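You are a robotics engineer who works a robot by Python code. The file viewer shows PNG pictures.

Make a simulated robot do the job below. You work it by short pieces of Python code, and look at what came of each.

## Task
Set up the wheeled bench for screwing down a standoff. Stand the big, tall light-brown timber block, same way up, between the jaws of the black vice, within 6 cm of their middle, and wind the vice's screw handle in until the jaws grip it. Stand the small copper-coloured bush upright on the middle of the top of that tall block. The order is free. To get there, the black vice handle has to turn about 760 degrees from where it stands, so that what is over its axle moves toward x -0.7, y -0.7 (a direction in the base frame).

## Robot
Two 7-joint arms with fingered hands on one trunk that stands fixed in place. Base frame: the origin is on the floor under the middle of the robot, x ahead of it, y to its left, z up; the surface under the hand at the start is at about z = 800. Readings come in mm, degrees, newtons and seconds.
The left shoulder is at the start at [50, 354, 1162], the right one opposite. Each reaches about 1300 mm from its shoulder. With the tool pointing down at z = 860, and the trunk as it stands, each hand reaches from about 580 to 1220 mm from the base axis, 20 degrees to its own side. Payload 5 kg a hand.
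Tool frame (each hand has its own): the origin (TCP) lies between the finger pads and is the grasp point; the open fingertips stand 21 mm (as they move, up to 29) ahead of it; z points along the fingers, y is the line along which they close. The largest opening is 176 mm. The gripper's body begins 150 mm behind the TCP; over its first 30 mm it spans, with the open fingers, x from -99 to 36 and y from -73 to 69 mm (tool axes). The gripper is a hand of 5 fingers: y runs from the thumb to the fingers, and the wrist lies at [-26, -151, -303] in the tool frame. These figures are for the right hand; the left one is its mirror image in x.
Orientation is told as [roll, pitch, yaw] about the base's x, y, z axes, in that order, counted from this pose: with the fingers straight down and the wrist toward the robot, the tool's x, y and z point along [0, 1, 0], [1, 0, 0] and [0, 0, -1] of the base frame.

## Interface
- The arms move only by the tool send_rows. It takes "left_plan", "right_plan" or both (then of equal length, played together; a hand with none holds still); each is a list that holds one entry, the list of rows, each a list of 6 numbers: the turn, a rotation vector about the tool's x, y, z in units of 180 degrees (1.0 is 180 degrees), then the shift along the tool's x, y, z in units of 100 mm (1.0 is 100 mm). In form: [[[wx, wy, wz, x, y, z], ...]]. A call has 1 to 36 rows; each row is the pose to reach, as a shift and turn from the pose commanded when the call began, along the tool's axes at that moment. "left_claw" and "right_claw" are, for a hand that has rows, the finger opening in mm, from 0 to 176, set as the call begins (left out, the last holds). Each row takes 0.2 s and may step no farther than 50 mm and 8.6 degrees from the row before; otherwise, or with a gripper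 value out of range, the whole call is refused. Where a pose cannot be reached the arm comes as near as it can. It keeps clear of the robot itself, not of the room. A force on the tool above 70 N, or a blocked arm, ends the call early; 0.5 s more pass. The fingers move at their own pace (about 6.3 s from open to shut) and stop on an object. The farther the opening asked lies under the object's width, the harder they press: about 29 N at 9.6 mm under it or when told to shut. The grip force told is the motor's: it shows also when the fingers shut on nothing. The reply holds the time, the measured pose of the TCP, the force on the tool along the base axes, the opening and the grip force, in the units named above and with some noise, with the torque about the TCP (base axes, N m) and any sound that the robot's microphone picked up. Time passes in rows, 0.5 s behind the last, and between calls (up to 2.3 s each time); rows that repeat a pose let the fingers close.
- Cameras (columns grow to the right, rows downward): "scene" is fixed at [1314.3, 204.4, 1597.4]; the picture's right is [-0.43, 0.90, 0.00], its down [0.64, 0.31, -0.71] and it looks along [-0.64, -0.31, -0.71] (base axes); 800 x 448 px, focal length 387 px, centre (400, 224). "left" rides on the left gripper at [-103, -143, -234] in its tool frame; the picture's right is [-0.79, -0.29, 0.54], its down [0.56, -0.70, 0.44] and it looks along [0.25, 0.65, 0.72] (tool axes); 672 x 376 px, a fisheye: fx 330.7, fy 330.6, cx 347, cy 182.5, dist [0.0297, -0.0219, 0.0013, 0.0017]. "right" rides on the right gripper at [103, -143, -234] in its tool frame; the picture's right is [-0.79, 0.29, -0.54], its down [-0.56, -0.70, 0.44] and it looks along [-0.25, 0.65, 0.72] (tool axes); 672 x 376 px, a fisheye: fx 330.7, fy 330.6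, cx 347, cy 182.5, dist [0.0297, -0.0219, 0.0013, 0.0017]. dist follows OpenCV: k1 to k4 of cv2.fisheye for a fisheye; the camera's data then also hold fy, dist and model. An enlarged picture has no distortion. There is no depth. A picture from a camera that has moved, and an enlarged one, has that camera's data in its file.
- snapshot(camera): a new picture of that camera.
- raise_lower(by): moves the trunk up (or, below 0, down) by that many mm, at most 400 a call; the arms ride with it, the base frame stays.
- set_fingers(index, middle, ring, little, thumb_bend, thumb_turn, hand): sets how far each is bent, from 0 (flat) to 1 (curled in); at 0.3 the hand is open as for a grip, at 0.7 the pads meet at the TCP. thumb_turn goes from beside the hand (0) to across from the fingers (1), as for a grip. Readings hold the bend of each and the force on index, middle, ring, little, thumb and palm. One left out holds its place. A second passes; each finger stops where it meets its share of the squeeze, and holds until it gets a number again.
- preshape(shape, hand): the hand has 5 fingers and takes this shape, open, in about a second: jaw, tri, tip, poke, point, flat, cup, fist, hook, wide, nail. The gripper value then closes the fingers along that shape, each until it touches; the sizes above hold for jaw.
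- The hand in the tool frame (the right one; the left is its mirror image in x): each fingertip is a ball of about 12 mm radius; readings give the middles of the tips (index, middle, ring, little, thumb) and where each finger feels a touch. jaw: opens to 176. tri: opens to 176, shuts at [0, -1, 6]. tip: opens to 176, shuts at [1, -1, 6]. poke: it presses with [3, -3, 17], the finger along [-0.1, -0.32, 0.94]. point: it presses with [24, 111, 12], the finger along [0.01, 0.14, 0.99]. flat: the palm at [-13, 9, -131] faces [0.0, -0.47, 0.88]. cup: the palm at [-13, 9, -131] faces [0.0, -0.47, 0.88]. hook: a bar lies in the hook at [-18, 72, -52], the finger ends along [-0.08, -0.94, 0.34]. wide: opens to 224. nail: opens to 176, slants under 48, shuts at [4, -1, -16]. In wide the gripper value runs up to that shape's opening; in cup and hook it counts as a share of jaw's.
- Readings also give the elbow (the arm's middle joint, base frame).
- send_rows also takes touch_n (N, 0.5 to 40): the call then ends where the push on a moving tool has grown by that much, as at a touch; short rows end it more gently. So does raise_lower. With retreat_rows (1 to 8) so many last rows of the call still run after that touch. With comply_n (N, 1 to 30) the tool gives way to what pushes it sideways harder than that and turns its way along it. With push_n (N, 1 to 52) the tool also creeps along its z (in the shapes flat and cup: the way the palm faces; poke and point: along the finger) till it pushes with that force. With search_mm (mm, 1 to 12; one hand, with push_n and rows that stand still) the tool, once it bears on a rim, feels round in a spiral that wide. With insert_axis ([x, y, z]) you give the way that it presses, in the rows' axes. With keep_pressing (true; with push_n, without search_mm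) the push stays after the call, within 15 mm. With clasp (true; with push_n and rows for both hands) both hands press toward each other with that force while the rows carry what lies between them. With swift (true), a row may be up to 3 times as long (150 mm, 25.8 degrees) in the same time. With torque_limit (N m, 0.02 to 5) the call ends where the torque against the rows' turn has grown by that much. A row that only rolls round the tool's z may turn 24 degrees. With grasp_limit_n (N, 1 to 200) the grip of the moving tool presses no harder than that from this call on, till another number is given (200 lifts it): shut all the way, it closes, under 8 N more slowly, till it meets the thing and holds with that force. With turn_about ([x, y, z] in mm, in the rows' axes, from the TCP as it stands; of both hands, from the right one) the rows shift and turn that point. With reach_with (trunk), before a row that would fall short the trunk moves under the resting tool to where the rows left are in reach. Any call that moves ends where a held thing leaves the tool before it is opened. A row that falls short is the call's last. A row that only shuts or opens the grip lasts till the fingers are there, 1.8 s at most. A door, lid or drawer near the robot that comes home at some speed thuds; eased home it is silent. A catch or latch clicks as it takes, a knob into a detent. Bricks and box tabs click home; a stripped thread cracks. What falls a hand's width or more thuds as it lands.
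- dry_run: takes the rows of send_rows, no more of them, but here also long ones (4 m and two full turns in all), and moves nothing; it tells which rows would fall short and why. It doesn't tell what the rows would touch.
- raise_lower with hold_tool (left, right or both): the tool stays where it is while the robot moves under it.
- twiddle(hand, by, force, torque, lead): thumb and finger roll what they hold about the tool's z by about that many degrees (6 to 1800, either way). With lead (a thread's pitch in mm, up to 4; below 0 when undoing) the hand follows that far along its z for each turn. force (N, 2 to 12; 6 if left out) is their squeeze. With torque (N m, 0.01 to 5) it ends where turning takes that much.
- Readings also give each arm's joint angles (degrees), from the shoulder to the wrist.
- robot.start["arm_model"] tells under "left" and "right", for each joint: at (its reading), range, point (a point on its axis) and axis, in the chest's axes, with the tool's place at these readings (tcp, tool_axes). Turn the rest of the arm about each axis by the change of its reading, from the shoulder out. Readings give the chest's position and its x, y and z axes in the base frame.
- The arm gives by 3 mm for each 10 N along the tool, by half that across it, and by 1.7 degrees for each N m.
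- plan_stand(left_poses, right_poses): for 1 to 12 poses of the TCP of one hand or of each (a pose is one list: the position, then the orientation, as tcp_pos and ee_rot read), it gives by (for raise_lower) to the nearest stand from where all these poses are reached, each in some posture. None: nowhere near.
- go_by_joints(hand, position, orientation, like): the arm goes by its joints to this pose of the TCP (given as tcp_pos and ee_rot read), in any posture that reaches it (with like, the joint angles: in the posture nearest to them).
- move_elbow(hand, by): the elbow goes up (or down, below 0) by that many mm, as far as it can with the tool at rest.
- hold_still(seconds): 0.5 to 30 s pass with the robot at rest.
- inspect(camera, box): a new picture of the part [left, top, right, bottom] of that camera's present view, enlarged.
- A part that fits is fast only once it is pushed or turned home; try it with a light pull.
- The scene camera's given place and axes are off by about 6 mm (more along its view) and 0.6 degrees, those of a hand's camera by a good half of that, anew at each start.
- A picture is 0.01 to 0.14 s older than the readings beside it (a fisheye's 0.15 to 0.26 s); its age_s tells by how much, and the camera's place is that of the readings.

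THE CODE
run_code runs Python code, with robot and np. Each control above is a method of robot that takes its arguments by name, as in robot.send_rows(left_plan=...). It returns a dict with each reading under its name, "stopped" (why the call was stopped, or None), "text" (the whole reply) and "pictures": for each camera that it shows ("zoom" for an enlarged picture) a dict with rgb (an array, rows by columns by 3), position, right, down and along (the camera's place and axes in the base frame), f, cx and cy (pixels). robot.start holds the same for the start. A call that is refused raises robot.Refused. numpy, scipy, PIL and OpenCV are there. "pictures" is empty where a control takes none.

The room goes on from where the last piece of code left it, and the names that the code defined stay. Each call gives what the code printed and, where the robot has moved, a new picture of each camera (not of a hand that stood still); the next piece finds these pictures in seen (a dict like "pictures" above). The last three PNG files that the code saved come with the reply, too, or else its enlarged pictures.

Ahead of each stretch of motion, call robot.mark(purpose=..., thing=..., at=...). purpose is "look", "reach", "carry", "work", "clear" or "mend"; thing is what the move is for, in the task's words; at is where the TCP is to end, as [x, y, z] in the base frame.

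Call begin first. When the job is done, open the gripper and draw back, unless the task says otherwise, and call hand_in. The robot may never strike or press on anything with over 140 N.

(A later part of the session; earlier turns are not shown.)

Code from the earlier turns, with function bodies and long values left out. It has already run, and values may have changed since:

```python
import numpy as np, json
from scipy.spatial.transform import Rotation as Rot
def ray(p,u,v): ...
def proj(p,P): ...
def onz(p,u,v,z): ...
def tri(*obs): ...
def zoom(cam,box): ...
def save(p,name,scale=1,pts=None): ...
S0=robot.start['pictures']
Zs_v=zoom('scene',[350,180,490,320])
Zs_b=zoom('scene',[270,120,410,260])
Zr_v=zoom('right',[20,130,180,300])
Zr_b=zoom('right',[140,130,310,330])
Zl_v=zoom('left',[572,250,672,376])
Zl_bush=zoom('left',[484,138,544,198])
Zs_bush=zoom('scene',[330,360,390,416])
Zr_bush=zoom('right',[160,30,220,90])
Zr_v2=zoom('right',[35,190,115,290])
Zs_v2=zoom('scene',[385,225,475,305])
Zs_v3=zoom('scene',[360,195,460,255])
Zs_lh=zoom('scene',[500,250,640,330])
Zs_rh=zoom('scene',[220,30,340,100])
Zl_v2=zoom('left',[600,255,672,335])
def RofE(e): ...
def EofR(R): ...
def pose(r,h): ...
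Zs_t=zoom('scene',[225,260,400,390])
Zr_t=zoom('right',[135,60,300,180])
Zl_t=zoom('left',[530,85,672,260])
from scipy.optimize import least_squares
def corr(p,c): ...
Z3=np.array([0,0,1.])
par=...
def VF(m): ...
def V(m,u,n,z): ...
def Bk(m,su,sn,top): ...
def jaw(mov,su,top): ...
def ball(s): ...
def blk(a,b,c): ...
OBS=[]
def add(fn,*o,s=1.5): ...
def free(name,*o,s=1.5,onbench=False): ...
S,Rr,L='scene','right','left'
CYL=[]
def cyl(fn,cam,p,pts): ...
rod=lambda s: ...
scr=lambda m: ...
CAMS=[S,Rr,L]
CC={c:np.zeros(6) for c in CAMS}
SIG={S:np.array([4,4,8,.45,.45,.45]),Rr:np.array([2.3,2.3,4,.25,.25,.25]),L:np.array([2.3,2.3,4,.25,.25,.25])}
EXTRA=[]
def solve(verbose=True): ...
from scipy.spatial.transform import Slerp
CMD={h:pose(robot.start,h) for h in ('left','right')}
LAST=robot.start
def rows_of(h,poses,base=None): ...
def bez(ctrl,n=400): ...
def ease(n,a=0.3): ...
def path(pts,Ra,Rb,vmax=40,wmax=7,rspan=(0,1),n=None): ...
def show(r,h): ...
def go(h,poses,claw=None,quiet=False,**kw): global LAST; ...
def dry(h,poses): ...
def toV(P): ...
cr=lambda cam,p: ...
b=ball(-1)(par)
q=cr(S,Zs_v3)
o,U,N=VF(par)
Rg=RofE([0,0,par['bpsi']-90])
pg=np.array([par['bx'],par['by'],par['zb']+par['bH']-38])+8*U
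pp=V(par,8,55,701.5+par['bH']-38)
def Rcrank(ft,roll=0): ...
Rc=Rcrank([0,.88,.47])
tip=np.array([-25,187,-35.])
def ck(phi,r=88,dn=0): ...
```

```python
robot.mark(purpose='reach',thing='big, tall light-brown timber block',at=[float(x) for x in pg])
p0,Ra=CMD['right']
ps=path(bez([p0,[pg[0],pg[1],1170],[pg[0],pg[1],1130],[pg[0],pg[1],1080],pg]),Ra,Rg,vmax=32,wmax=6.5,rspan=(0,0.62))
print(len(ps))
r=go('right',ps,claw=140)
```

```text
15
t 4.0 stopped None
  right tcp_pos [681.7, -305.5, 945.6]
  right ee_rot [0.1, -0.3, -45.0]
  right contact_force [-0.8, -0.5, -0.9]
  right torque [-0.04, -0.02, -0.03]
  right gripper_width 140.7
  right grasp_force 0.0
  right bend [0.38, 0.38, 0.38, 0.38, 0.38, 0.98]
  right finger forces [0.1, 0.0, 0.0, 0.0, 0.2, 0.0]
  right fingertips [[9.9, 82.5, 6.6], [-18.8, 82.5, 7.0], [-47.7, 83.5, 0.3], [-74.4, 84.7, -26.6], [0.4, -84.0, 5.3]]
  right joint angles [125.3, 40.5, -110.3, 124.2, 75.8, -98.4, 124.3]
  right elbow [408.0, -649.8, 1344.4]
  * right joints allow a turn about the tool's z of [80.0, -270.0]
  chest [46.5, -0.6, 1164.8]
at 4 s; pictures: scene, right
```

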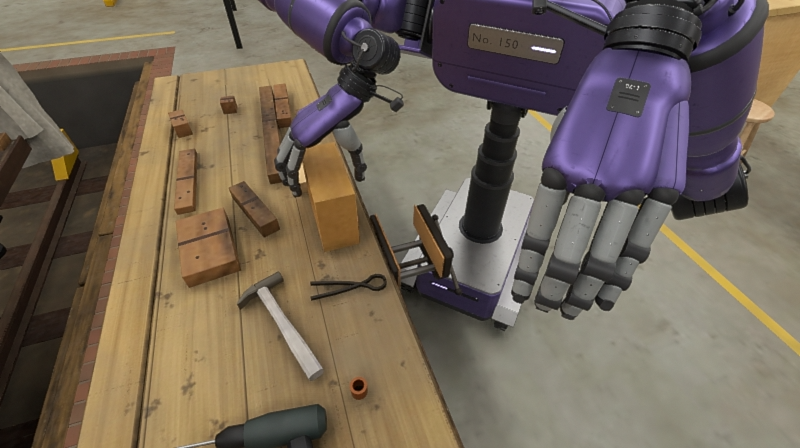

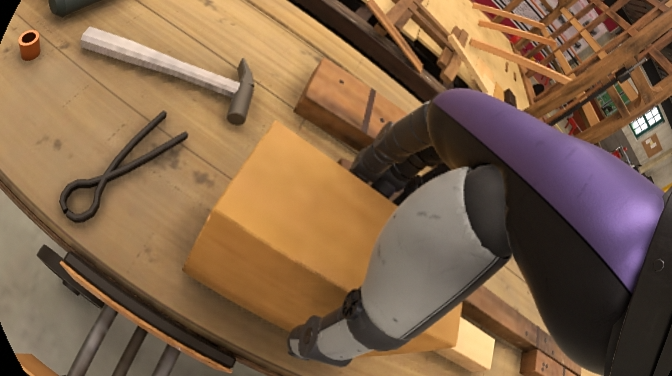

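```python
def modelpts():
    m=par
    return [Bk(m,a,b,c) for a in(-1,1) for b in(-1,1) for c in(0,1)]+[jaw(a,b,c)(m) for a in(0,1) for b in(-1,1) for c in(0,1)]+[ball(1)(m),ball(-1)(m),np.array([m['ux'],m['uy'],m['uz']])]+[np.array([m[k+'x'],m[k+'y'],m.get(k+'z',m['zb'])]) for k in('k1','k3','k4','p1','h1','px')]
Z2a=zoom('right',[170,110,350,290]);Z2b=zoom('right',[30,230,250,376]);Z2c=zoom('right',[5,15,260,230])
for z,n in((Z2a,'a.png'),(Z2b,'b.png'),(Z2c,'c.png')):
    q=cr(Rr,z);save(q,n,pts=modelpts())
    print(n,[(i,proj(q,P).round(0).tolist()) for i,P in enumerate(modelpts()) if (proj(q,P)>0).all() and (proj(q,P)<672).all()])
```

```text
a.png [(4, [234.0, 352.0]), (5, [425.0, 63.0]), (6, [62.0, 590.0]), (7, [203.0, 363.0])]
b.png [(4, [628.0, 89.0]), (6, [554.0, 192.0]), (7, [615.0, 94.0]), (8, [596.0, 367.0]), (9, [623.0, 370.0]), (10, [294.0, 237.0]), (11, [255.0, 211.0]), (12, [482.0, 587.0]), (13, [489.0, 650.0]), (14, [52.0, 467.0]), (16, [15.0, 596.0]), (24, [398.0, 45.0])]
c.png [(4, [495.0, 628.0]), (5, [545.0, 553.0]), (7, [487.0, 631.0]), (18, [162.0, 406.0]), (19, [273.0, 564.0]), (20, [95.0, 410.0]), (21, [61.0, 488.0]), (22, [432.0, 540.0]), (23, [510.0, 492.0]), (24, [356.0, 602.0])]
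at 4 s; pictures: a.png, b.png, c.png
```

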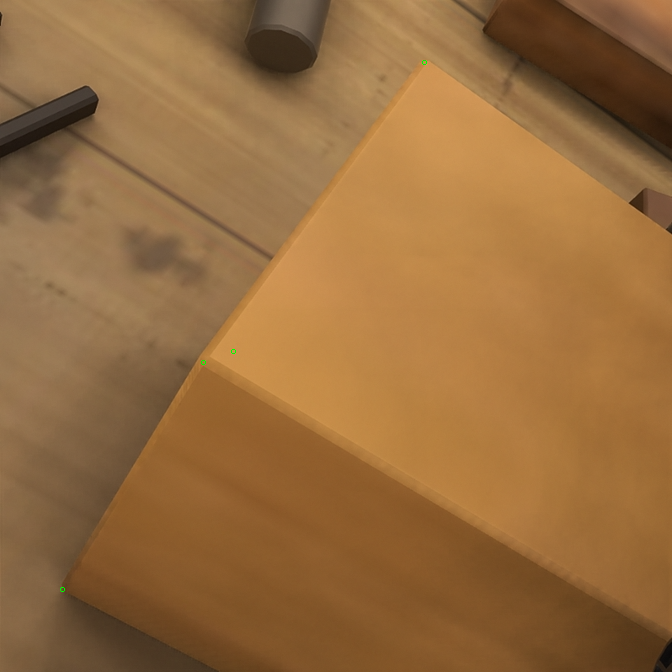

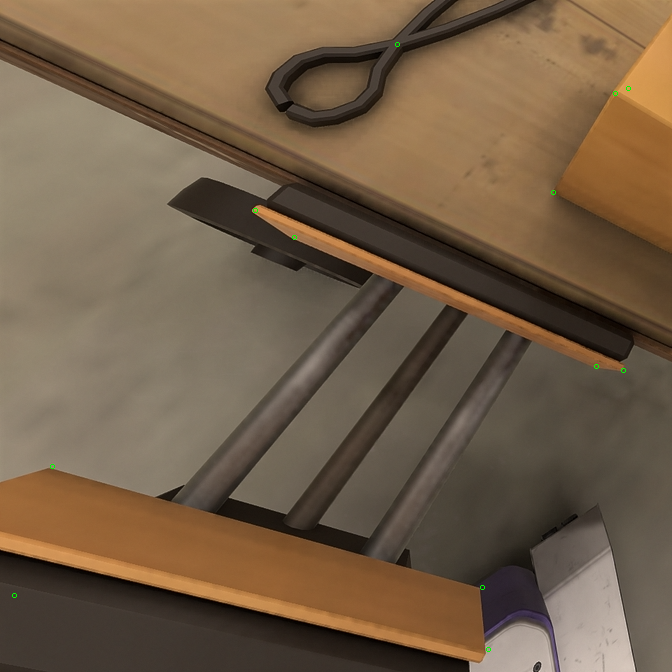

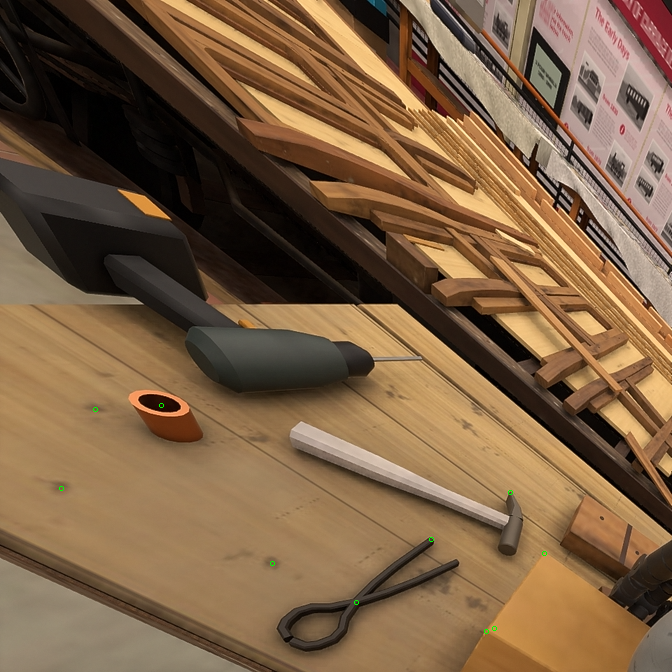

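```python
add(blk(1,-1,1),(Rr,Z2a,425,60),s=3);add(blk(1,1,1),(Rr,Z2a,203,358),s=3);add(blk(1,1,0),(Rr,Z2a,61,589),s=3)
add(jaw(0,1,1),(Rr,Z2b,252,210),s=2);add(jaw(0,1,0),(Rr,Z2b,293,239),s=3);add(jaw(0,-1,1),(Rr,Z2b,622,370),s=2)
add(jaw(1,1,0),(Rr,Z2b,53,467),s=2);add(jaw(1,-1,0),(Rr,Z2b,482,586),s=2);add(jaw(1,-1,1),(Rr,Z2b,487,649),s=2)
add(lambda m:np.array([m['ux'],m['uy'],m['uz']]),(Rr,Z2c,160,403))
cyl(rod(1),Rr,Z2b,[(365,280),(175,502),(400,290),(218,510)])
cyl(scr,Rr,Z2b,[(446,309),(285,520),(466,317),(318,525)])
cyl(rod(-1),Rr,Z2b,[(506,334),(364,549),(529,343),(394,559)])
OBS[:]=[o for o in OBS if (o[2],o[3]) not in((552,405),(187,228),(346,208))]
solve()
robot.mark(purpose='reach',thing='big, tall light-brown timber block',at=[float(x) for x in pg])
r=go('right',[CMD['right']]*2,claw=70)
```

```text
cost 28.99626190116081 192
{'scene': array([ 0.918, -1.295, 10.1  , -0.491,  0.005, -0.476]), 'right': array([2.073, 0.118, 1.467, 0.063, 0.171, 0.188]), 'left': array([-0.673,  0.607,  2.095,  0.091,  0.141, -0.078])}
{'zb': (803.1, 2.5), 'bx': (677.8, 0.8), 'by': (-311.3, 0.8), 'bpsi': (44.9, 0.2), 'bL': (228.9, 0.8), 'bW': (96.6, 0.6), 'bH': (179.8, 1.3), 'vx': (678.5, 1.0), 'vy': (-136.8, 1.1), 'vz': (802.5, 2.4), 'vpsi': (44.9, 0.2), 'vw': (109.5, 0.4), 'vh': (84.9, 1.0), 'gap': (118.6, 0.6), 'sr': (50.0, 0.2), 'zr': (691.9, 2.6), 'rr': (10.4, 0.2), 'zs': (669.0, 2.7), 'rs': (8.5, 0.2), 'dh': (71.6, 0.5), 'Lb': (120.7, 0.5), 'th': (30.6, 0.4), 'ux': (1067.4, 1.5), 'uy': (0.3, 1.4), 'uz': (832.2, 2.5), 'k1x': (901.3, 1.2), 'k1y': (-63.4, 1.3), 'k3x': (1078.6, 1.7), 'k3y': (46.8, 1.6), 'k4x': (978.4, 1.7), 'k4y': (53.9, 1.7), 'p1x': (932.7, 1.2), 'p1y': (-211.2, 1.3), 'p1z': (811.9, 2.9), 'h1x': (1028.2, 1.3), 'h1y': (-342.7, 1.5), 'h1z': (829.4, 3.0), 'pxx':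 (844.2, 1.3), 'pxy': (-124.9, 1.4), 'pxz': (812.6, 3.0)}
t 5.8 stopped None
  right tcp_pos [684.0, -306.0, 944.0]
  right ee_rot [0.2, -0.2, -44.5]
  right contact_force [5.0, -4.0, 0.0]
  right torque [0.06, -0.05, 0.31]
  right gripper_width 91.0
  right grasp_force 29.6
  right bend [0.49, 0.49, 0.49, 0.52, 0.5, 1.0]
  right finger forces [16.5, 10.1, 2.8, 3.7, 27.3, 0.0]
  right fingertips [[9.7, 58.8, 7.5], [-20.0, 58.6, 8.1], [-47.8, 58.2, 0.1], [-73.8, 57.8, -21.8], [0.0, -60.1, 4.2]]
  right joint angles [125.3, 40.7, -110.4, 124.2, 75.5, -98.2, 123.7]
  right elbow [408.4, -652.2, 1340.9]
  * left_mean force [-0.04, 0.15, 0.1]
  * right_mean force [2.1, -1.97, -0.01]
  * right_touch [[9.2, 48.9, 7.3], [-18.6, 49.4, 6.8], [-48.0, 48.5, 0.4], [-73.6, 48.7, -21.5], [0.2, -48.6, 5.5]]
  * right joints allow a turn about the tool's z of [80.0, -270.0]
  chest [46.8, -0.9, 1164.8]
at 6 s; pictures: scene, right
```

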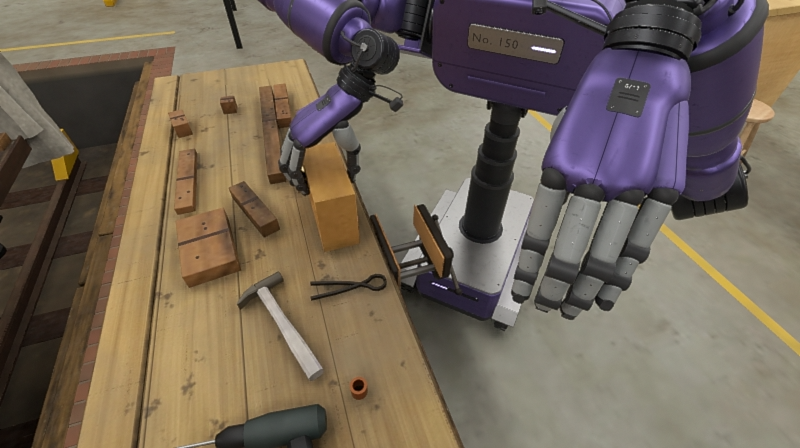

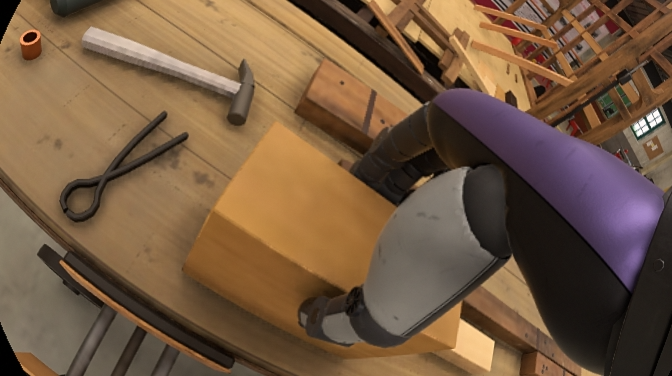

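```python
o,U,N=VF(par)
pp=V(par,8,56,par['zr']+par['rr']+(pg[2]-par['zb']))
robot.mark(purpose='carry',thing='big, tall light-brown timber block',at=[float(x) for x in pp])
p0,Ra=CMD['right']
ps=path([p0,p0+[0,0,45]],Ra,Ra,vmax=13)
r=go('right',ps)
```

```text
t 7.9 stopped stopped in row 5 (right hand): the held thing left the tool; the commanded pose is now the measured one
  right tcp_pos [685.6, -307.0, 1001.3]
  right ee_rot [0.5, -0.4, -45.3]
  right contact_force [-0.4, 0.0, -0.6]
  right torque [0.02, 0.01, 0.03]
  right gripper_width 71.3
  right grasp_force 0.0
  right bend [0.53, 0.54, 0.54, 0.54, 0.54, 1.0]
  right finger forces [0.1, 0.0, 0.1, 0.1, 0.1, 0.0]
  right fingertips [[9.8, 49.3, 6.8], [-18.7, 48.2, 6.6], [-47.5, 48.6, 0.1], [-74.4, 52.1, -20.9], [-0.9, -51.1, 6.0]]
  right joint angles [129.0, 40.8, -107.6, 122.3, 79.7, -100.6, 121.1]
  right elbow [398.5, -654.6, 1368.1]
  * right joints allow a turn about the tool's z of [80.0, -270.0]
  * stopped in row 5 (right hand) the held thing left the tool; the commanded pose is now the measured one
  chest [46.4, -0.6, 1164.6]
at 8 s; pictures: scene, right
```

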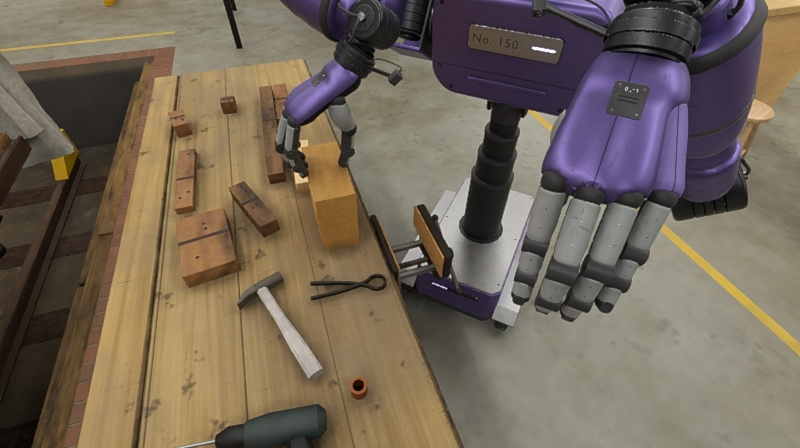

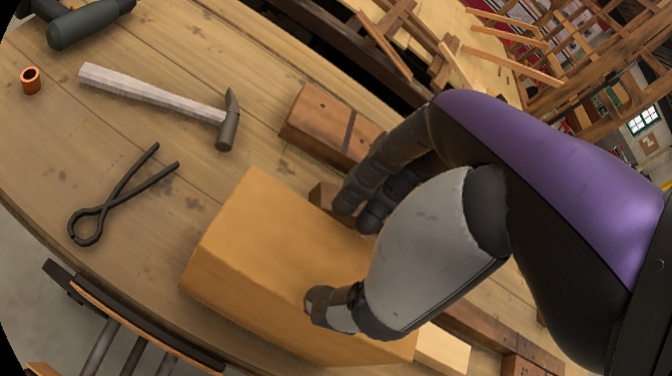

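```python
print(r['text'])
Z3a=zoom('scene',[270,120,410,260]);Z3b=zoom('right',[165,150,425,376])
for z,c,n in((Z3a,S,'a.png'),(Z3b,Rr,'b.png')):
    q=cr(c,z);save(q,n,pts=modelpts())
    print(n,[(i,proj(q,P).round(0).tolist()) for i,P in enumerate(modelpts()[:8])])
```

```text
t: 7.9
left_tcp_pos: [888.2, 230.7, 1188.0]
left_ee_rot: [0.2, 0.1, 0.1]
left_contact_force: [-0.3, -0.1, 0.1]
left_torque: [-0.04, -0.06, -0.01]
left_gripper_width: 175.7
left_grasp_force: 0.0
left_shape: jaw
left_bend: [0.3, 0.3, 0.3, 0.3, 0.3, 0.97]
left_finger forces: [0.1, 0.0, 0.0, 0.1, 0.0, 0.1]
left_fingertips: [[-10.4, 99.7, 6.3], [19.0, 100.5, 7.4], [47.7, 100.6, -0.2], [75.0, 97.2, -31.4], [0.0, -101.0, 4.7]]
left_joint angles: [89.7, 15.5, -31.8, 85.7, 36.6, -116.9, 33.0]
left_elbow: [536.7, 468.4, 1131.6]
right_tcp_pos: [685.6, -307.0, 1001.3]
right_ee_rot: [0.5, -0.4, -45.3]
right_contact_force: [-0.4, 0.0, -0.6]
right_torque: [0.02, 0.01, 0.03]
right_gripper_width: 71.3
right_grasp_force: 0.0
right_shape: jaw
right_bend: [0.53, 0.54, 0.54, 0.54, 0.54, 1.0]
right_finger forces: [0.1, 0.0, 0.1, 0.1, 0.1, 0.0]
right_fingertips: [[9.8, 49.3, 6.8], [-18.7, 48.2, 6.6], [-47.5, 48.6, 0.1], [-74.4, 52.1, -20.9], [-0.9, -51.1, 6.0]]
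right_joint angles: [129.0, 40.8, -107.6, 122.3, 79.7, -100.6, 121.1]
right_elbow: [398.5, -654.6, 1368.1]
right joints allow a turn about the tool's z of: [80.0, -270.0]
trunk travel left (down, up): [-323.0, 478.0]
chest position: [46.4, -0.6, 1164.6]
chest axes: [[0.9912, 0.0003, -0.1323], [-0.0003, 1.0, -0.0001], [0.1323, 0.0001, 0.9912]]
stopped in row 5 (right hand): the held thing left the tool; the commanded pose is now the measured one
a.png [(0, [305.0, 249.0]), (1, [271.0, 91.0]), (2, [404.0, 228.0]), (3, [383.0, 70.0]), (4, [352.0, 423.0]), (5, [319.0, 263.0]), (6, [464.0, 396.0]), (7, [448.0, 235.0])]
b.png [(0, [480.0, 383.0]), (1, [665.0, 319.0]), (2, [436.0, 533.0]), (3, [642.0, 521.0]), (4, [185.0, 215.0]), (5, [280.0, 68.0]), (6, [82.0, 360.0]), (7, [148.0, 252.0])]
at 8 s; pictures: a.png, b.png
```

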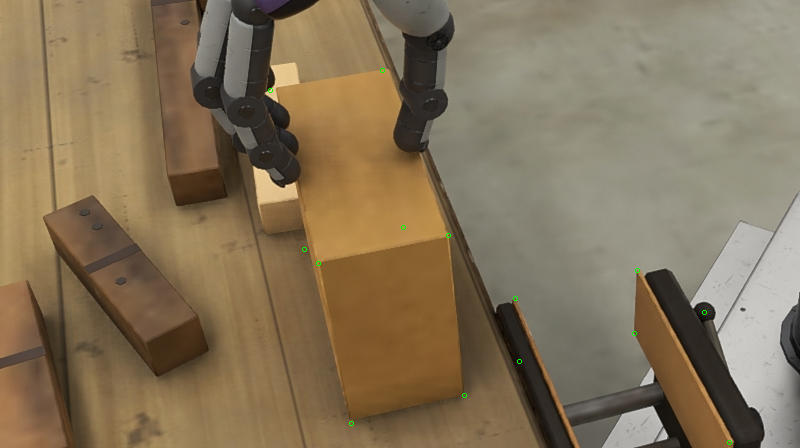

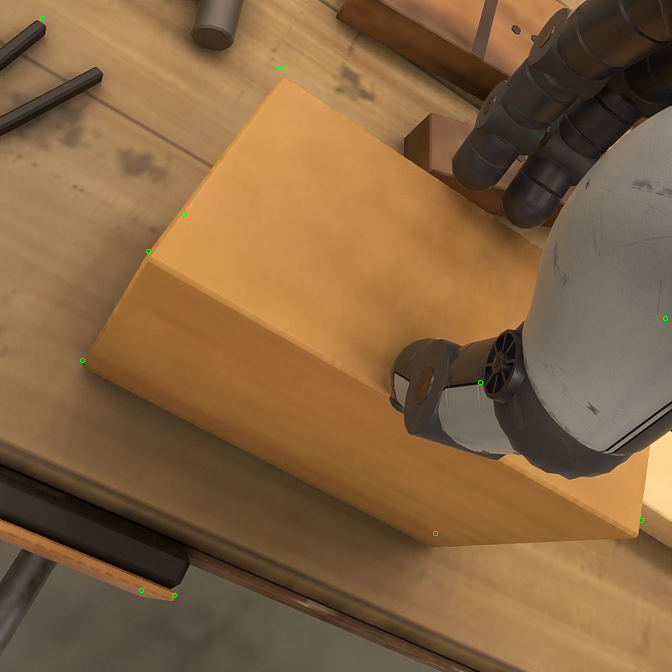

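```python
def fitblock(obs,x0,full=False):
    def corner(x,su,sn,top):
        R=Rot.from_euler('xyz',[x[4],x[5],x[3]],degrees=True).as_matrix()
        return x[:3]+R@np.array([su*par['bL']/2,sn*par['bW']/2,(top-1)*par['bH']])
    idx=[0,1,2,3,4,5] if full else [0,1,3]
    def res(y):
        x=np.array(x0,float);x[idx]=y
        return np.concatenate([proj(cr(c,p),corner(x,*k))-[u,v] for k,c,p,u,v in obs])
    o=least_squares(res,np.array(x0,float)[idx]);x=np.array(x0,float);x[idx]=o.x
    print('top centre,yaw,roll,pitch',x,'in vice frame',toV(x[:3]),'res',o.fun.round(1));return x
xb=fitblock([((1,-1,1),Rr,Z3b,283,76),((1,1,1),Rr,Z3b,145,258),((1,1,0),Rr,Z3b,83,364),((-1,1,0),Rr,Z3b,432,548),((-1,1,1),Rr,Z3b,639,537),
 ((1,-1,1),S,Z3a,317,259),((1,1,1),S,Z3a,446,235),((1,1,0),S,Z3a,462,395),((1,-1,0),S,Z3a,348,418),((-1,1,1),S,Z3a,386,69)],[par['bx'],par['by'],par['zb']+par['bH'],45,0,0])
def two(top,yaw,u0=55,tilt=25,depth=40):
    a=np.radians(yaw);Ub=np.array([np.cos(a),np.sin(a),0]);Nb=np.array([-np.sin(a),np.cos(a),0]);out={}
    for h,s in(('right',-1),('left',1)):
        R=Rot.from_rotvec(Nb*np.radians(s*tilt)).as_matrix()@RofE([0,0,yaw-90])
        out[h]=(np.array(top)+s*u0*Ub-depth*Z3,R)
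    return out
G=two(xb[:3],xb[3]);print(G, G['right'][1][:,2]@U)
topv=V(par,0,56,par['zr']+par['rr']+par['bH'])
def dry2(seq):
    r=robot.dry_run(**{h+'_plan':[rows_of(h,[s[h] for s in seq])] for h in('left','right')});print(r['text']);return r
CMD['left']=pose(LAST,'left')
dry2([two(xb[:3]+[0,0,110],xb[3]),G,two(xb[:3]+[0,0,40],xb[3]),two(topv+[0,0,140],par['vpsi']),two(topv,par['vpsi']),two(topv+[0,0,100],par['vpsi'])]);
```

```text
top centre,yaw,roll,pitch [ 673.893 -309.825  982.902   43.535    0.       0.   ] in vice frame [-125.326 -119.348  982.902] res [ 1.9 -2.6  3.2 -2.5 -1.  -1.3  1.3 -2.4  2.   1.2  2.8  1.2  3.4 -0.6  3.6 -0.3  4.4  2.6  3.9 -0.5]
{'right': (array([ 634.021, -347.708,  942.902]), array([[ 0.657,  0.689,  0.306],
       [ 0.624, -0.725,  0.291],
       [ 0.423,  0.   , -0.906]])), 'left': (array([ 713.766, -271.941,  942.902]), array([[ 0.657,  0.689, -0.306],
       [ 0.624, -0.725, -0.291],
       [-0.423, -0.   , -0.906]]))} 0.4225010660427479
every row is in reach
left fingertips at the last pose, as now bent (base frame): [[738.0, -139.0, 943.0], [757.0, -120.0, 930.0], [778.0, -100.0, 924.0], [803.0, -71.0, 942.0], [604.0, 11.0, 940.0]]
right fingertips at the last pose, as now bent (base frame): [[643.0, -162.0, 937.0], [623.0, -180.0, 925.0], [603.0, -202.0, 919.0], [582.0, -227.0, 927.0], [564.0, -98.0, 932.0]]
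at 8 s; pictures: scene
```

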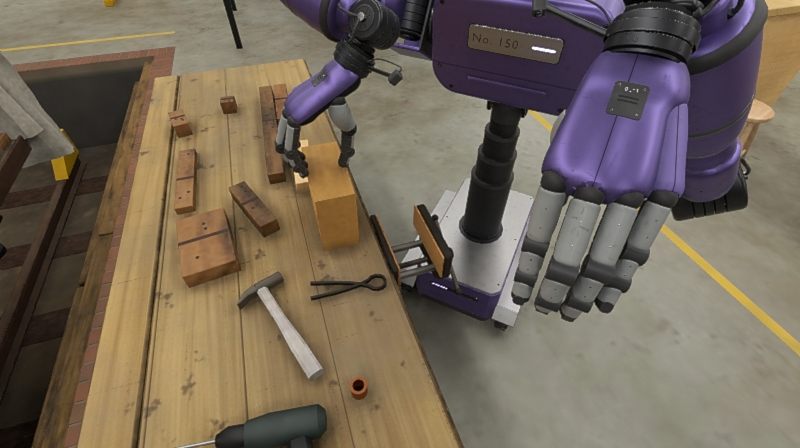

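```python
def go2(PL,PR,lc=None,rc=None,quiet=False,**kw):
    global LAST
    a={'left_plan':[rows_of('left',PL)],'right_plan':[rows_of('right',PR)]}
    if lc is not None:a['left_claw']=lc
    if rc is not None:a['right_claw']=rc
    r=robot.send_rows(**a,**kw);LAST=r
    for h,ps in(('left',PL),('right',PR)):
        CMD[h]=(np.array(ps[-1][0],float),ps[-1][1]) if not r['stopped'] else pose(r,h)
    if not quiet: print(r['text'])
    return r
pr,Ra=CMD['right'];gr,Rgr=G['right'];pl,Rb=CMD['left'];gl,Rgl=G['left']
PL=path(bez([pl,[800,-50,1170],[gl[0],gl[1],1160],[gl[0],gl[1],1120],[gl[0],gl[1],1080],gl]),Rb,Rgl,vmax=42,rspan=(0,0.7))
PR=path(bez([pr,pr+[0,0,50],[gr[0],gr[1],1065],[gr[0],gr[1],1040],gr]),Ra,Rgr,rspan=(0.05,0.55),n=len(PL))
print(len(PL))
for (a,_),(b,_) in zip(PL,PR): print(toV(a).round(0),toV(b).round(0))
d=robot.dry_run(left_plan=[rows_of('left',PL)],right_plan=[rows_of('right',PR)]);print(d['text'])
if d['text'].startswith('every row'):
    robot.mark(purpose='mend',thing='big, tall light-brown timber block',at=[float(x) for x in gr])
    r=go2(PL,PR,lc=130,rc=130)
```

```text
22
[ 404.  110. 1188.] [-115. -126. 1003.]
[ 391.  104. 1187.] [-115. -126. 1006.]
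[ 371.   93. 1185.] [-116. -125. 1012.]
[ 345.   80. 1184.] [-119. -125. 1019.]
[ 313.   64. 1182.] [-123. -125. 1027.]
[ 279.   46. 1179.] [-129. -124. 1035.]
[ 243.   28. 1176.] [-137. -123. 1041.]
[ 207.   11. 1173.] [-147. -122. 1045.]
[ 171.   -7. 1170.] [-157. -121. 1045.]
[ 135.  -25. 1166.] [-166. -120. 1040.]
[  99.  -42. 1162.] [-172. -119. 1031.]
[  63.  -59. 1156.] [-176. -119. 1021.]
[  27.  -76. 1148.] [-178. -118. 1011.]
[  -8.  -92. 1137.] [-179. -118. 1001.]
[ -40. -107. 1118.] [-180. -118.  991.]
[ -62. -117. 1087.] [-180. -118.  980.]
[ -69. -120. 1049.] [-180. -118.  970.]
[ -70. -121. 1014.] [-180. -118.  961.]
[ -70. -121.  984.] [-180. -118.  953.]
[ -70. -121.  961.] [-180. -118.  948.]
[ -70. -121.  948.] [-180. -118.  944.]
[ -70. -121.  943.] [-180. -118.  943.]
every row is in reach
left fingertips at the last pose, as now bent (base frame): [[772.0, -354.0, 945.0], [791.0, -335.0, 931.0], [813.0, -316.0, 925.0], [839.0, -288.0, 943.0], [641.0, -201.0, 941.0]]
right fingertips at the last pose, as now bent (base frame): [[676.0, -375.0, 939.0], [656.0, -393.0, 927.0], [636.0, -413.0, 921.0], [615.0, -438.0, 929.0], [599.0, -309.0, 934.0]]
t: 13.3
left_tcp_pos: [713.1, -272.4, 945.8]
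left_ee_rot: [-25.0, -0.2, -46.1]
left_contact_force: [-0.1, 0.1, 0.7]
left_torque: [0.01, 0.01, 0.01]
left_gripper_width: 128.9
left_grasp_force: 0.0
left_shape: jaw
left_bend: [0.4, 0.4, 0.4, 0.41, 0.41, 0.99]
left_finger forces: [0.1, 0.1, 0.1, 0.0, 0.1, 0.0]
left_fingertips: [[-10.4, 76.8, 7.1], [18.8, 78.4, 7.4], [48.0, 78.7, 0.2], [73.6, 81.2, -23.7], [0.6, -78.3, 4.7]]
left_joint angles: [79.5, 0.9, -59.8, 82.3, 69.0, -71.6, 33.4]
left_elbow: [529.5, 329.5, 1030.6]
right_tcp_pos: [634.0, -348.2, 940.6]
right_ee_rot: [24.8, -0.4, -46.2]
right_contact_force: [0.2, -0.3, 0.0]
right_torque: [0.0, 0.0, 0.02]
right_gripper_width: 129.4
right_grasp_force: 0.1
right_shape: jaw
right_bend: [0.4, 0.41, 0.41, 0.43, 0.41, 0.99]
right_finger forces: [0.1, 0.1, 0.1, 0.0, 0.0, 0.1]
right_fingertips: [[10.4, 76.8, 7.7], [-18.7, 77.2, 7.2], [-48.3, 78.1, 0.7], [-73.0, 75.5, -22.0], [0.1, -79.7, 5.3]]
right_joint angles: [122.7, 63.6, -110.2, 145.7, 54.9, -89.3, 137.5]
right_elbow: [281.9, -785.9, 1262.1]
left joints allow a turn about the tool's z of: [80.0, -100.0]
right joints allow a turn about the tool's z of: [40.0, 0.0]
trunk travel left (down, up): [-323.0, 478.0]
chest position: [46.0, 0.0, 1164.5]
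chest axes: [[0.9913, 0.0002, -0.1315], [-0.0002, 1.0, 0.0001], [0.1315, -0.0001, 0.9913]]
at 13 s; pictures: scene, right, left
```

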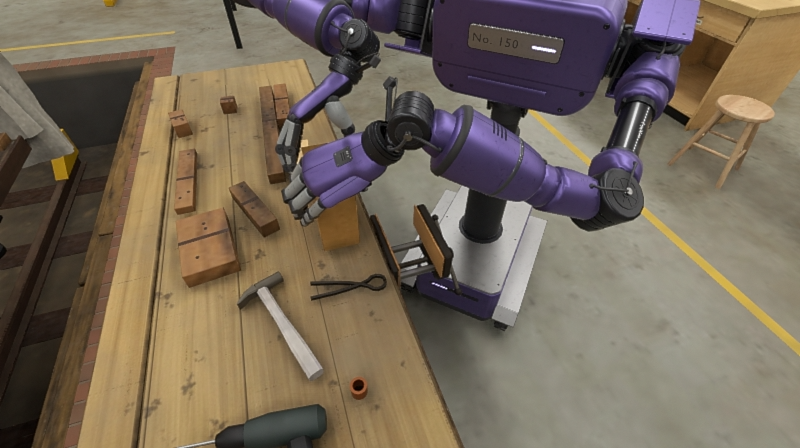

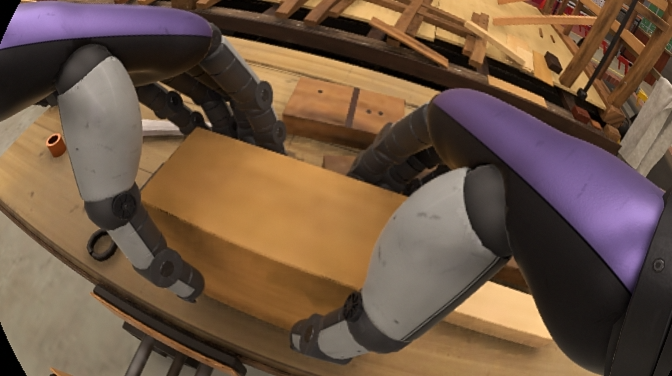

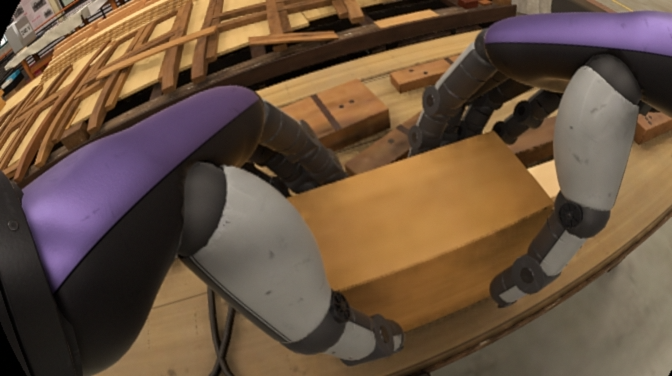

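```python
r=go2([CMD['left']]*2,[CMD['right']]*2,lc=70,rc=70,quiet=True)
def brief(r):
    print('t',r['t'],r['stopped'],[ (k,r[k]) for k in r if 'sound' in k or 'hear' in k])
    for h in('left','right'):
        print(h,{k:r.get(h+'_'+k) for k in('tcp_pos','ee_rot','contact_force','mean force','torque','gripper_width','grasp_force','finger forces','touch','joint angles')})
brief(r)
if r['left_grasp_force']>25 and r['right_grasp_force']>25:
    robot.mark(purpose='carry',thing='big, tall light-brown timber block',at=[float(x) for x in two(topv,par['vpsi'])['right'][0]])
    dz=[2,6,11,16,20,22]
    r=go2([(CMD['left'][0]+[0,0,z],CMD['left'][1]) for z in dz],[(CMD['right'][0]+[0,0,z],CMD['right'][1]) for z in dz],quiet=True)
    brief(r)
```

```text
t 14.7 None []
left {'tcp_pos': [713.2, -272.4, 945.5], 'ee_rot': [-25.1, -0.1, -46.5], 'contact_force': [2.0, -0.1, -0.6], 'mean force': [1.2, -1.2, 0.23], 'torque': [-0.08, 0.03, -0.05], 'gripper_width': 91.4, 'grasp_force': 28.7, 'finger forces': [15.1, 8.8, 3.8, 0.1, 25.9, 0.1], 'touch': [[-9.9, 49.8, 7.2], [19.4, 50.0, 6.7], [48.0, 49.8, 0.1], None, [0.2, -47.7, 5.4]], 'joint angles': [79.4, 1.0, -59.7, 82.1, 69.2, -71.6, 33.0]}
right {'tcp_pos': [634.4, -348.1, 939.5], 'ee_rot': [25.0, -0.5, -46.1], 'contact_force': [3.2, -2.5, 0.0], 'mean force': [1.78, -1.34, -0.09], 'torque': [-0.05, -0.11, 0.14], 'gripper_width': 91.4, 'grasp_force': 28.4, 'finger forces': [14.8, 10.3, 3.7, 0.0, 25.5, 0.0], 'touch': [[9.9, 50.0, 7.2], [-20.1, 50.2, 7.1], [-48.2, 50.0, 0.8], None, [-0.3, -47.9, 4.6]], 'joint angles': [122.7, 63.6, -110.2, 145.7, 54.6, -89.2, 137.4]}
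t 16.2 None []
left {'tcp_pos': [712.7, -273.1, 964.9], 'ee_rot': [-25.1, 0.0, -46.3], 'contact_force': [-2.3, -1.2, -14.4], 'mean force': None, 'torque': [0.05, 0.07, -0.02], 'gripper_width': 90.4, 'grasp_force': 28.9, 'finger forces': [14.8, 8.4, 3.5, 0.0, 28.0, 0.0], 'touch': [[-10.1, 50.1, 7.5], [20.1, 50.2, 6.6], [48.0, 50.2, 0.2], None, [1.2, -48.8, 4.8]], 'joint angles': [80.9, 0.5, -58.9, 81.9, 69.9, -73.0, 33.6]}
right {'tcp_pos': [633.9, -347.9, 962.5], 'ee_rot': [24.8, -0.4, -46.3], 'contact_force': [2.0, 0.3, -13.7], 'mean force': None, 'torque': [-0.07, -0.02, -0.12], 'gripper_width': 89.3, 'grasp_force': 28.9, 'finger forces': [15.4, 10.1, 3.1, 0.1, 27.2, 0.0], 'touch': [[10.3, 48.6, 6.4], [-20.1, 49.3, 6.9], [-47.9, 49.8, -0.3], None, [-0.1, -48.9, 5.1]], 'joint angles': [125.5, 63.3, -109.3, 145.3, 58.3, -89.9, 136.6]}
at 16 s; pictures: scene, right, left
```

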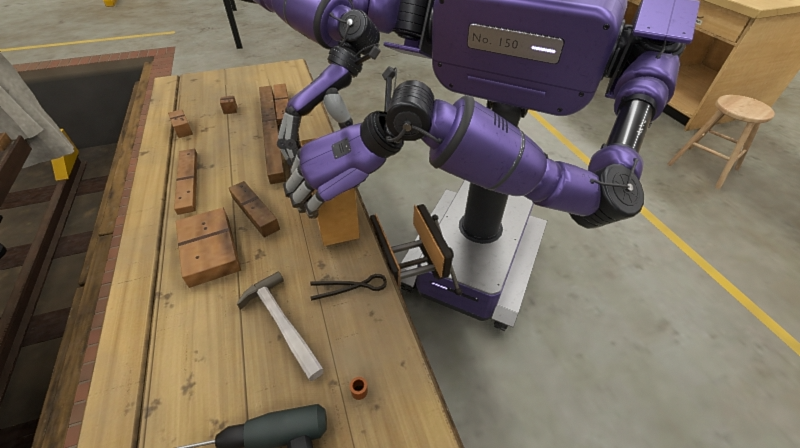

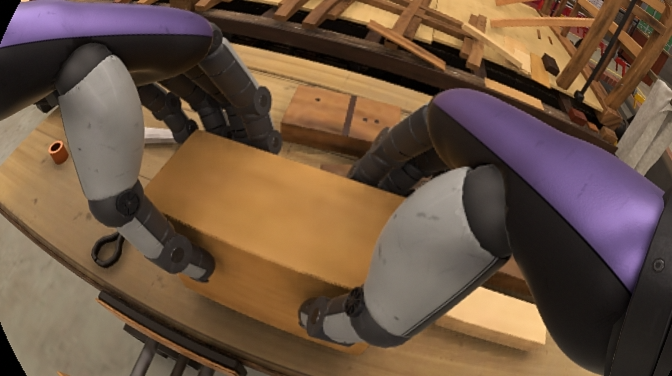

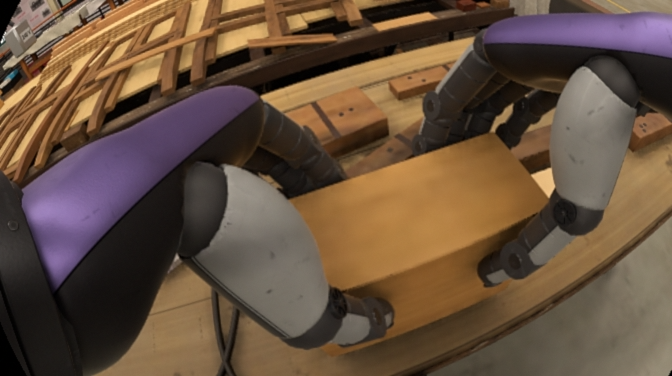

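```python
Z4s=zoom('scene',[300,195,390,255]);Z4r=zoom('right',[125,115,385,376]);Z4l=zoom('left',[310,115,570,376])
def bc(x):
    R=Rot.from_euler('xyz',[x[4],x[5],x[3]],degrees=True).as_matrix()
    return {(a,b,c):x[:3]+R@np.array([a*par['bL']/2,b*par['bW']/2,(c-1)*par['bH']]) for a in(-1,1) for b in(-1,1) for c in(0,1)}
x1=xb+[0,0,20,0,0,0]
def showblk(x,*zs):
    for (z,c),n in zip(zs,'abc'):
        q=cr(c,z);save(q,n+'.png',pts=list(bc(x).values()))
        print(n,[(k,proj(q,P).round(0).tolist()) for k,P in bc(x).items()])
showblk(x1,(Z4s,S),(Z4r,Rr),(Z4l,L))
```

```text
a [((-1, -1, 0), [147.0, -24.0]), ((-1, -1, 1), [68.0, -403.0]), ((-1, 1, 0), [382.0, -69.0]), ((-1, 1, 1), [333.0, -447.0]), ((1, -1, 0), [244.0, 384.0]), ((1, -1, 1), [166.0, -1.0]), ((1, 1, 0), [512.0, 324.0]), ((1, 1, 1), [473.0, -61.0])]
b [((-1, -1, 0), [648.0, 366.0]), ((-1, -1, 1), [743.0, 202.0]), ((-1, 1, 0), [610.0, 526.0]), ((-1, 1, 1), [708.0, 414.0]), ((1, -1, 0), [324.0, 250.0]), ((1, -1, 1), [267.0, 43.0]), ((1, 1, 0), [232.0, 384.0]), ((1, 1, 1), [106.0, 198.0])]
c [((-1, -1, 0), [333.0, 252.0]), ((-1, -1, 1), [389.0, 49.0]), ((-1, 1, 0), [424.0, 385.0]), ((-1, 1, 1), [546.0, 204.0]), ((1, -1, 0), [11.0, 367.0]), ((1, -1, 1), [-85.0, 206.0]), ((1, 1, 0), [48.0, 527.0]), ((1, 1, 1), [-52.0, 419.0])]
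at 16 s; pictures: a.png, b.png, c.png
```

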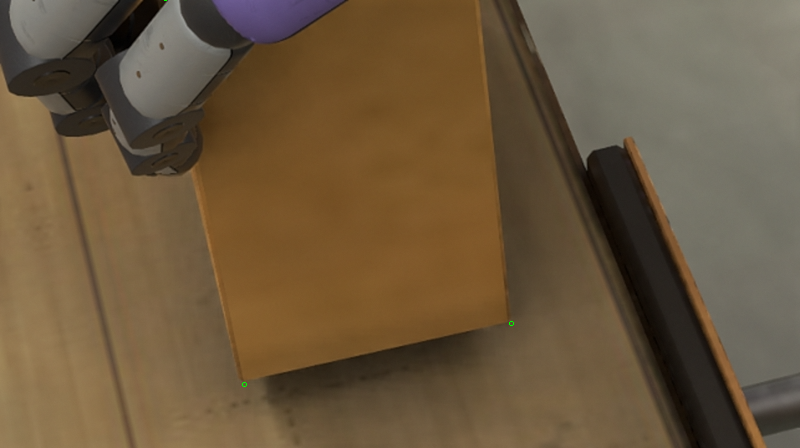

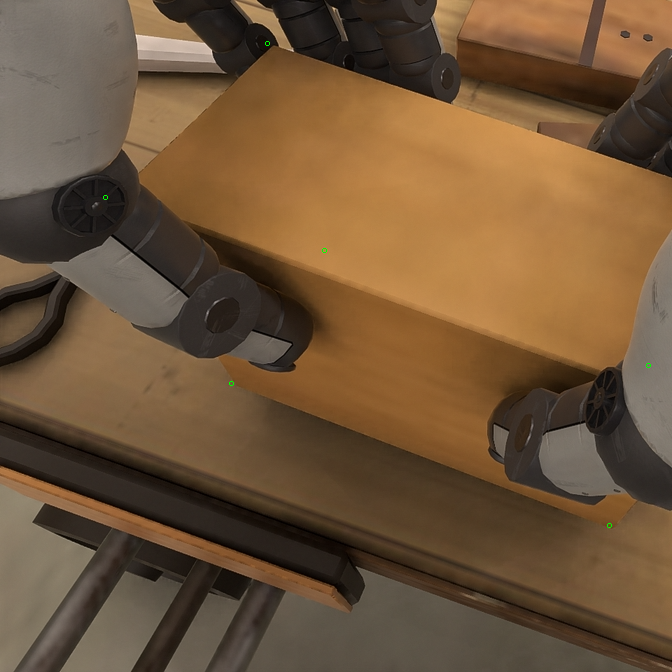

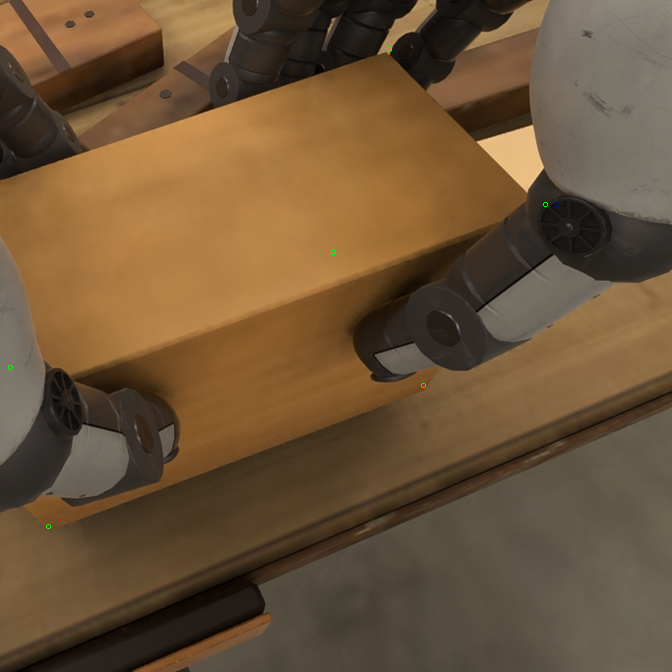

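```python
x1=fitblock([((1,-1,0),S,Z4s,242,382),((1,1,0),S,Z4s,511,322),((1,-1,1),Rr,Z4r,273,44),((1,1,0),Rr,Z4r,230,385),((-1,1,0),Rr,Z4r,616,527),((-1,-1,1),L,Z4l,388,52),((-1,1,0),L,Z4l,426,390),((1,1,0),L,Z4l,46,530)],x1,full=True)
def carry(tops,yaws):
    seq=[two(t,y) for t,y in zip(tops,yaws)]
    return [s['left'] for s in seq],[s['right'] for s in seq]
t0=xb[:3]+[0,0,22];t1=V(par,0,58,par['vz']+par['bH']+24)
ps=path(bez([t0,t0+[0,0,35]+0.1*(t1-t0),t1+[0,0,35]-0.1*(t1-t0),t1]),np.eye(3),np.eye(3),vmax=22)
tops=[p for p,_ in ps];yaw1=xb[3]+(par['vpsi']-x1[3]);yaws=xb[3]+(yaw1-xb[3])*ease(len(ps))
PL,PR=carry(tops,yaws);print(len(PL),yaw1)
d=robot.dry_run(left_plan=[rows_of('left',PL)],right_plan=[rows_of('right',PR)]);print(d['text'][:200])
if d['text'].startswith('every row'):
    r=go2(PL,PR,quiet=True);brief(r)
    Z5s=zoom('scene',[350,170,490,300]);Z5r=zoom('right',[125,115,385,376]);Z5l=zoom('left',[310,115,570,376])
    x2=x1.copy();x2[:3]+=t1-t0;x2[3]+=yaw1-xb[3]
    showblk(x2,(Z5s,S),(Z5r,Rr),(Z5l,L))
```

```text
top centre,yaw,roll,pitch [ 673.827 -311.723 1002.305   43.326    0.618   -0.23 ] in vice frame [-126.713 -120.647 1002.305] res [ 2.5  1.8  1.1  0.2 -0.1 -0.6  2.  -0.8 -6.1  1.4  2.2 -2.5 -0.7 -2.8  3.  -3.2]
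14 45.093408878124436
every row is in reach
left fingertips at the last pose, as now bent (base frame): [[708.0, -108.0, 966.0], [728.0, -89.0, 954.0], [748.0, -69.0, 948.0], [768.0, -43.0, 956.0], [632.0, -17.0, 963.0]]
r
t 19.5 None []
left {'tcp_pos': [674.4, -58.1, 966.9], 'ee_rot': [-25.1, -0.2, -44.9], 'contact_force': [-0.2, 0.8, -13.9], 'mean force': None, 'torque': [0.08, 0.06, -0.1], 'gripper_width': 89.6, 'grasp_force': 28.9, 'finger forces': [15.5, 8.8, 3.6, 0.1, 27.6, 0.0], 'touch': [[-10.0, 49.7, 6.8], [19.6, 49.3, 6.6], [48.2, 50.7, 0.6], None, [1.2, -49.3, 4.8]], 'joint angles': [74.8, 22.9, -52.5, 105.1, 76.8, -77.5, 35.0]}
right {'tcp_pos': [598.3, -135.5, 962.5], 'ee_rot': [25.0, -0.6, -44.7], 'contact_force': [0.4, 1.3, -14.0], 'mean force': None, 'torque': [-0.11, -0.09, 0.05], 'gripper_width': 89.6, 'grasp_force': 29.2, 'finger forces': [14.6, 9.3, 3.3, 0.0, 27.1, 0.0], 'touch': [[9.1, 49.3, 6.8], [-19.3, 48.9, 7.1], [-49.2, 48.2, 0.7], None, [0.1, -49.1, 4.7]], 'joint angles': [122.6, 29.8, -102.4, 141.2, 68.0, -99.2, 162.5]}
a [((-1, -1, 0), [258.0, 125.0]), ((-1, -1, 1), [247.0, -52.0]), ((-1, 1, 0), [365.0, 99.0]), ((-1, 1, 1), [368.0, -76.0]), ((1, -1, 0), [348.0, 326.0]), ((1, -1, 1), [349.0, 149.0]), ((1, 1, 0), [470.0, 293.0]), ((1, 1, 1), [489.0, 115.0])]
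b [((-1, -1, 0), [651.0, 370.0]), ((-1, -1, 1), [748.0, 206.0]), ((-1, 1, 0), [612.0, 531.0]), ((-1, 1, 1), [715.0, 415.0]), ((1, -1, 0), [328.0, 253.0]), ((1, -1, 1), [276.0, 45.0]), ((1, 1, 0), [234.0, 386.0]), ((1, 1, 1), [115.0, 196.0])]
c [((-1, -1, 0), [332.0, 257.0]), ((-1, -1, 1), [387.0, 53.0]), ((-1, 1, 0), [422.0, 390.0]), ((-1, 1, 1), [541.0, 207.0]), ((1, -1, 0), [10.0, 369.0]), ((1, -1, 1), [-84.0, 205.0]), ((1, 1, 0), [45.0, 528.0]), ((1, 1, 1), [-54.0, 414.0])]
at 20 s; pictures: scene, right, left, a.png, b.png, c.png
```

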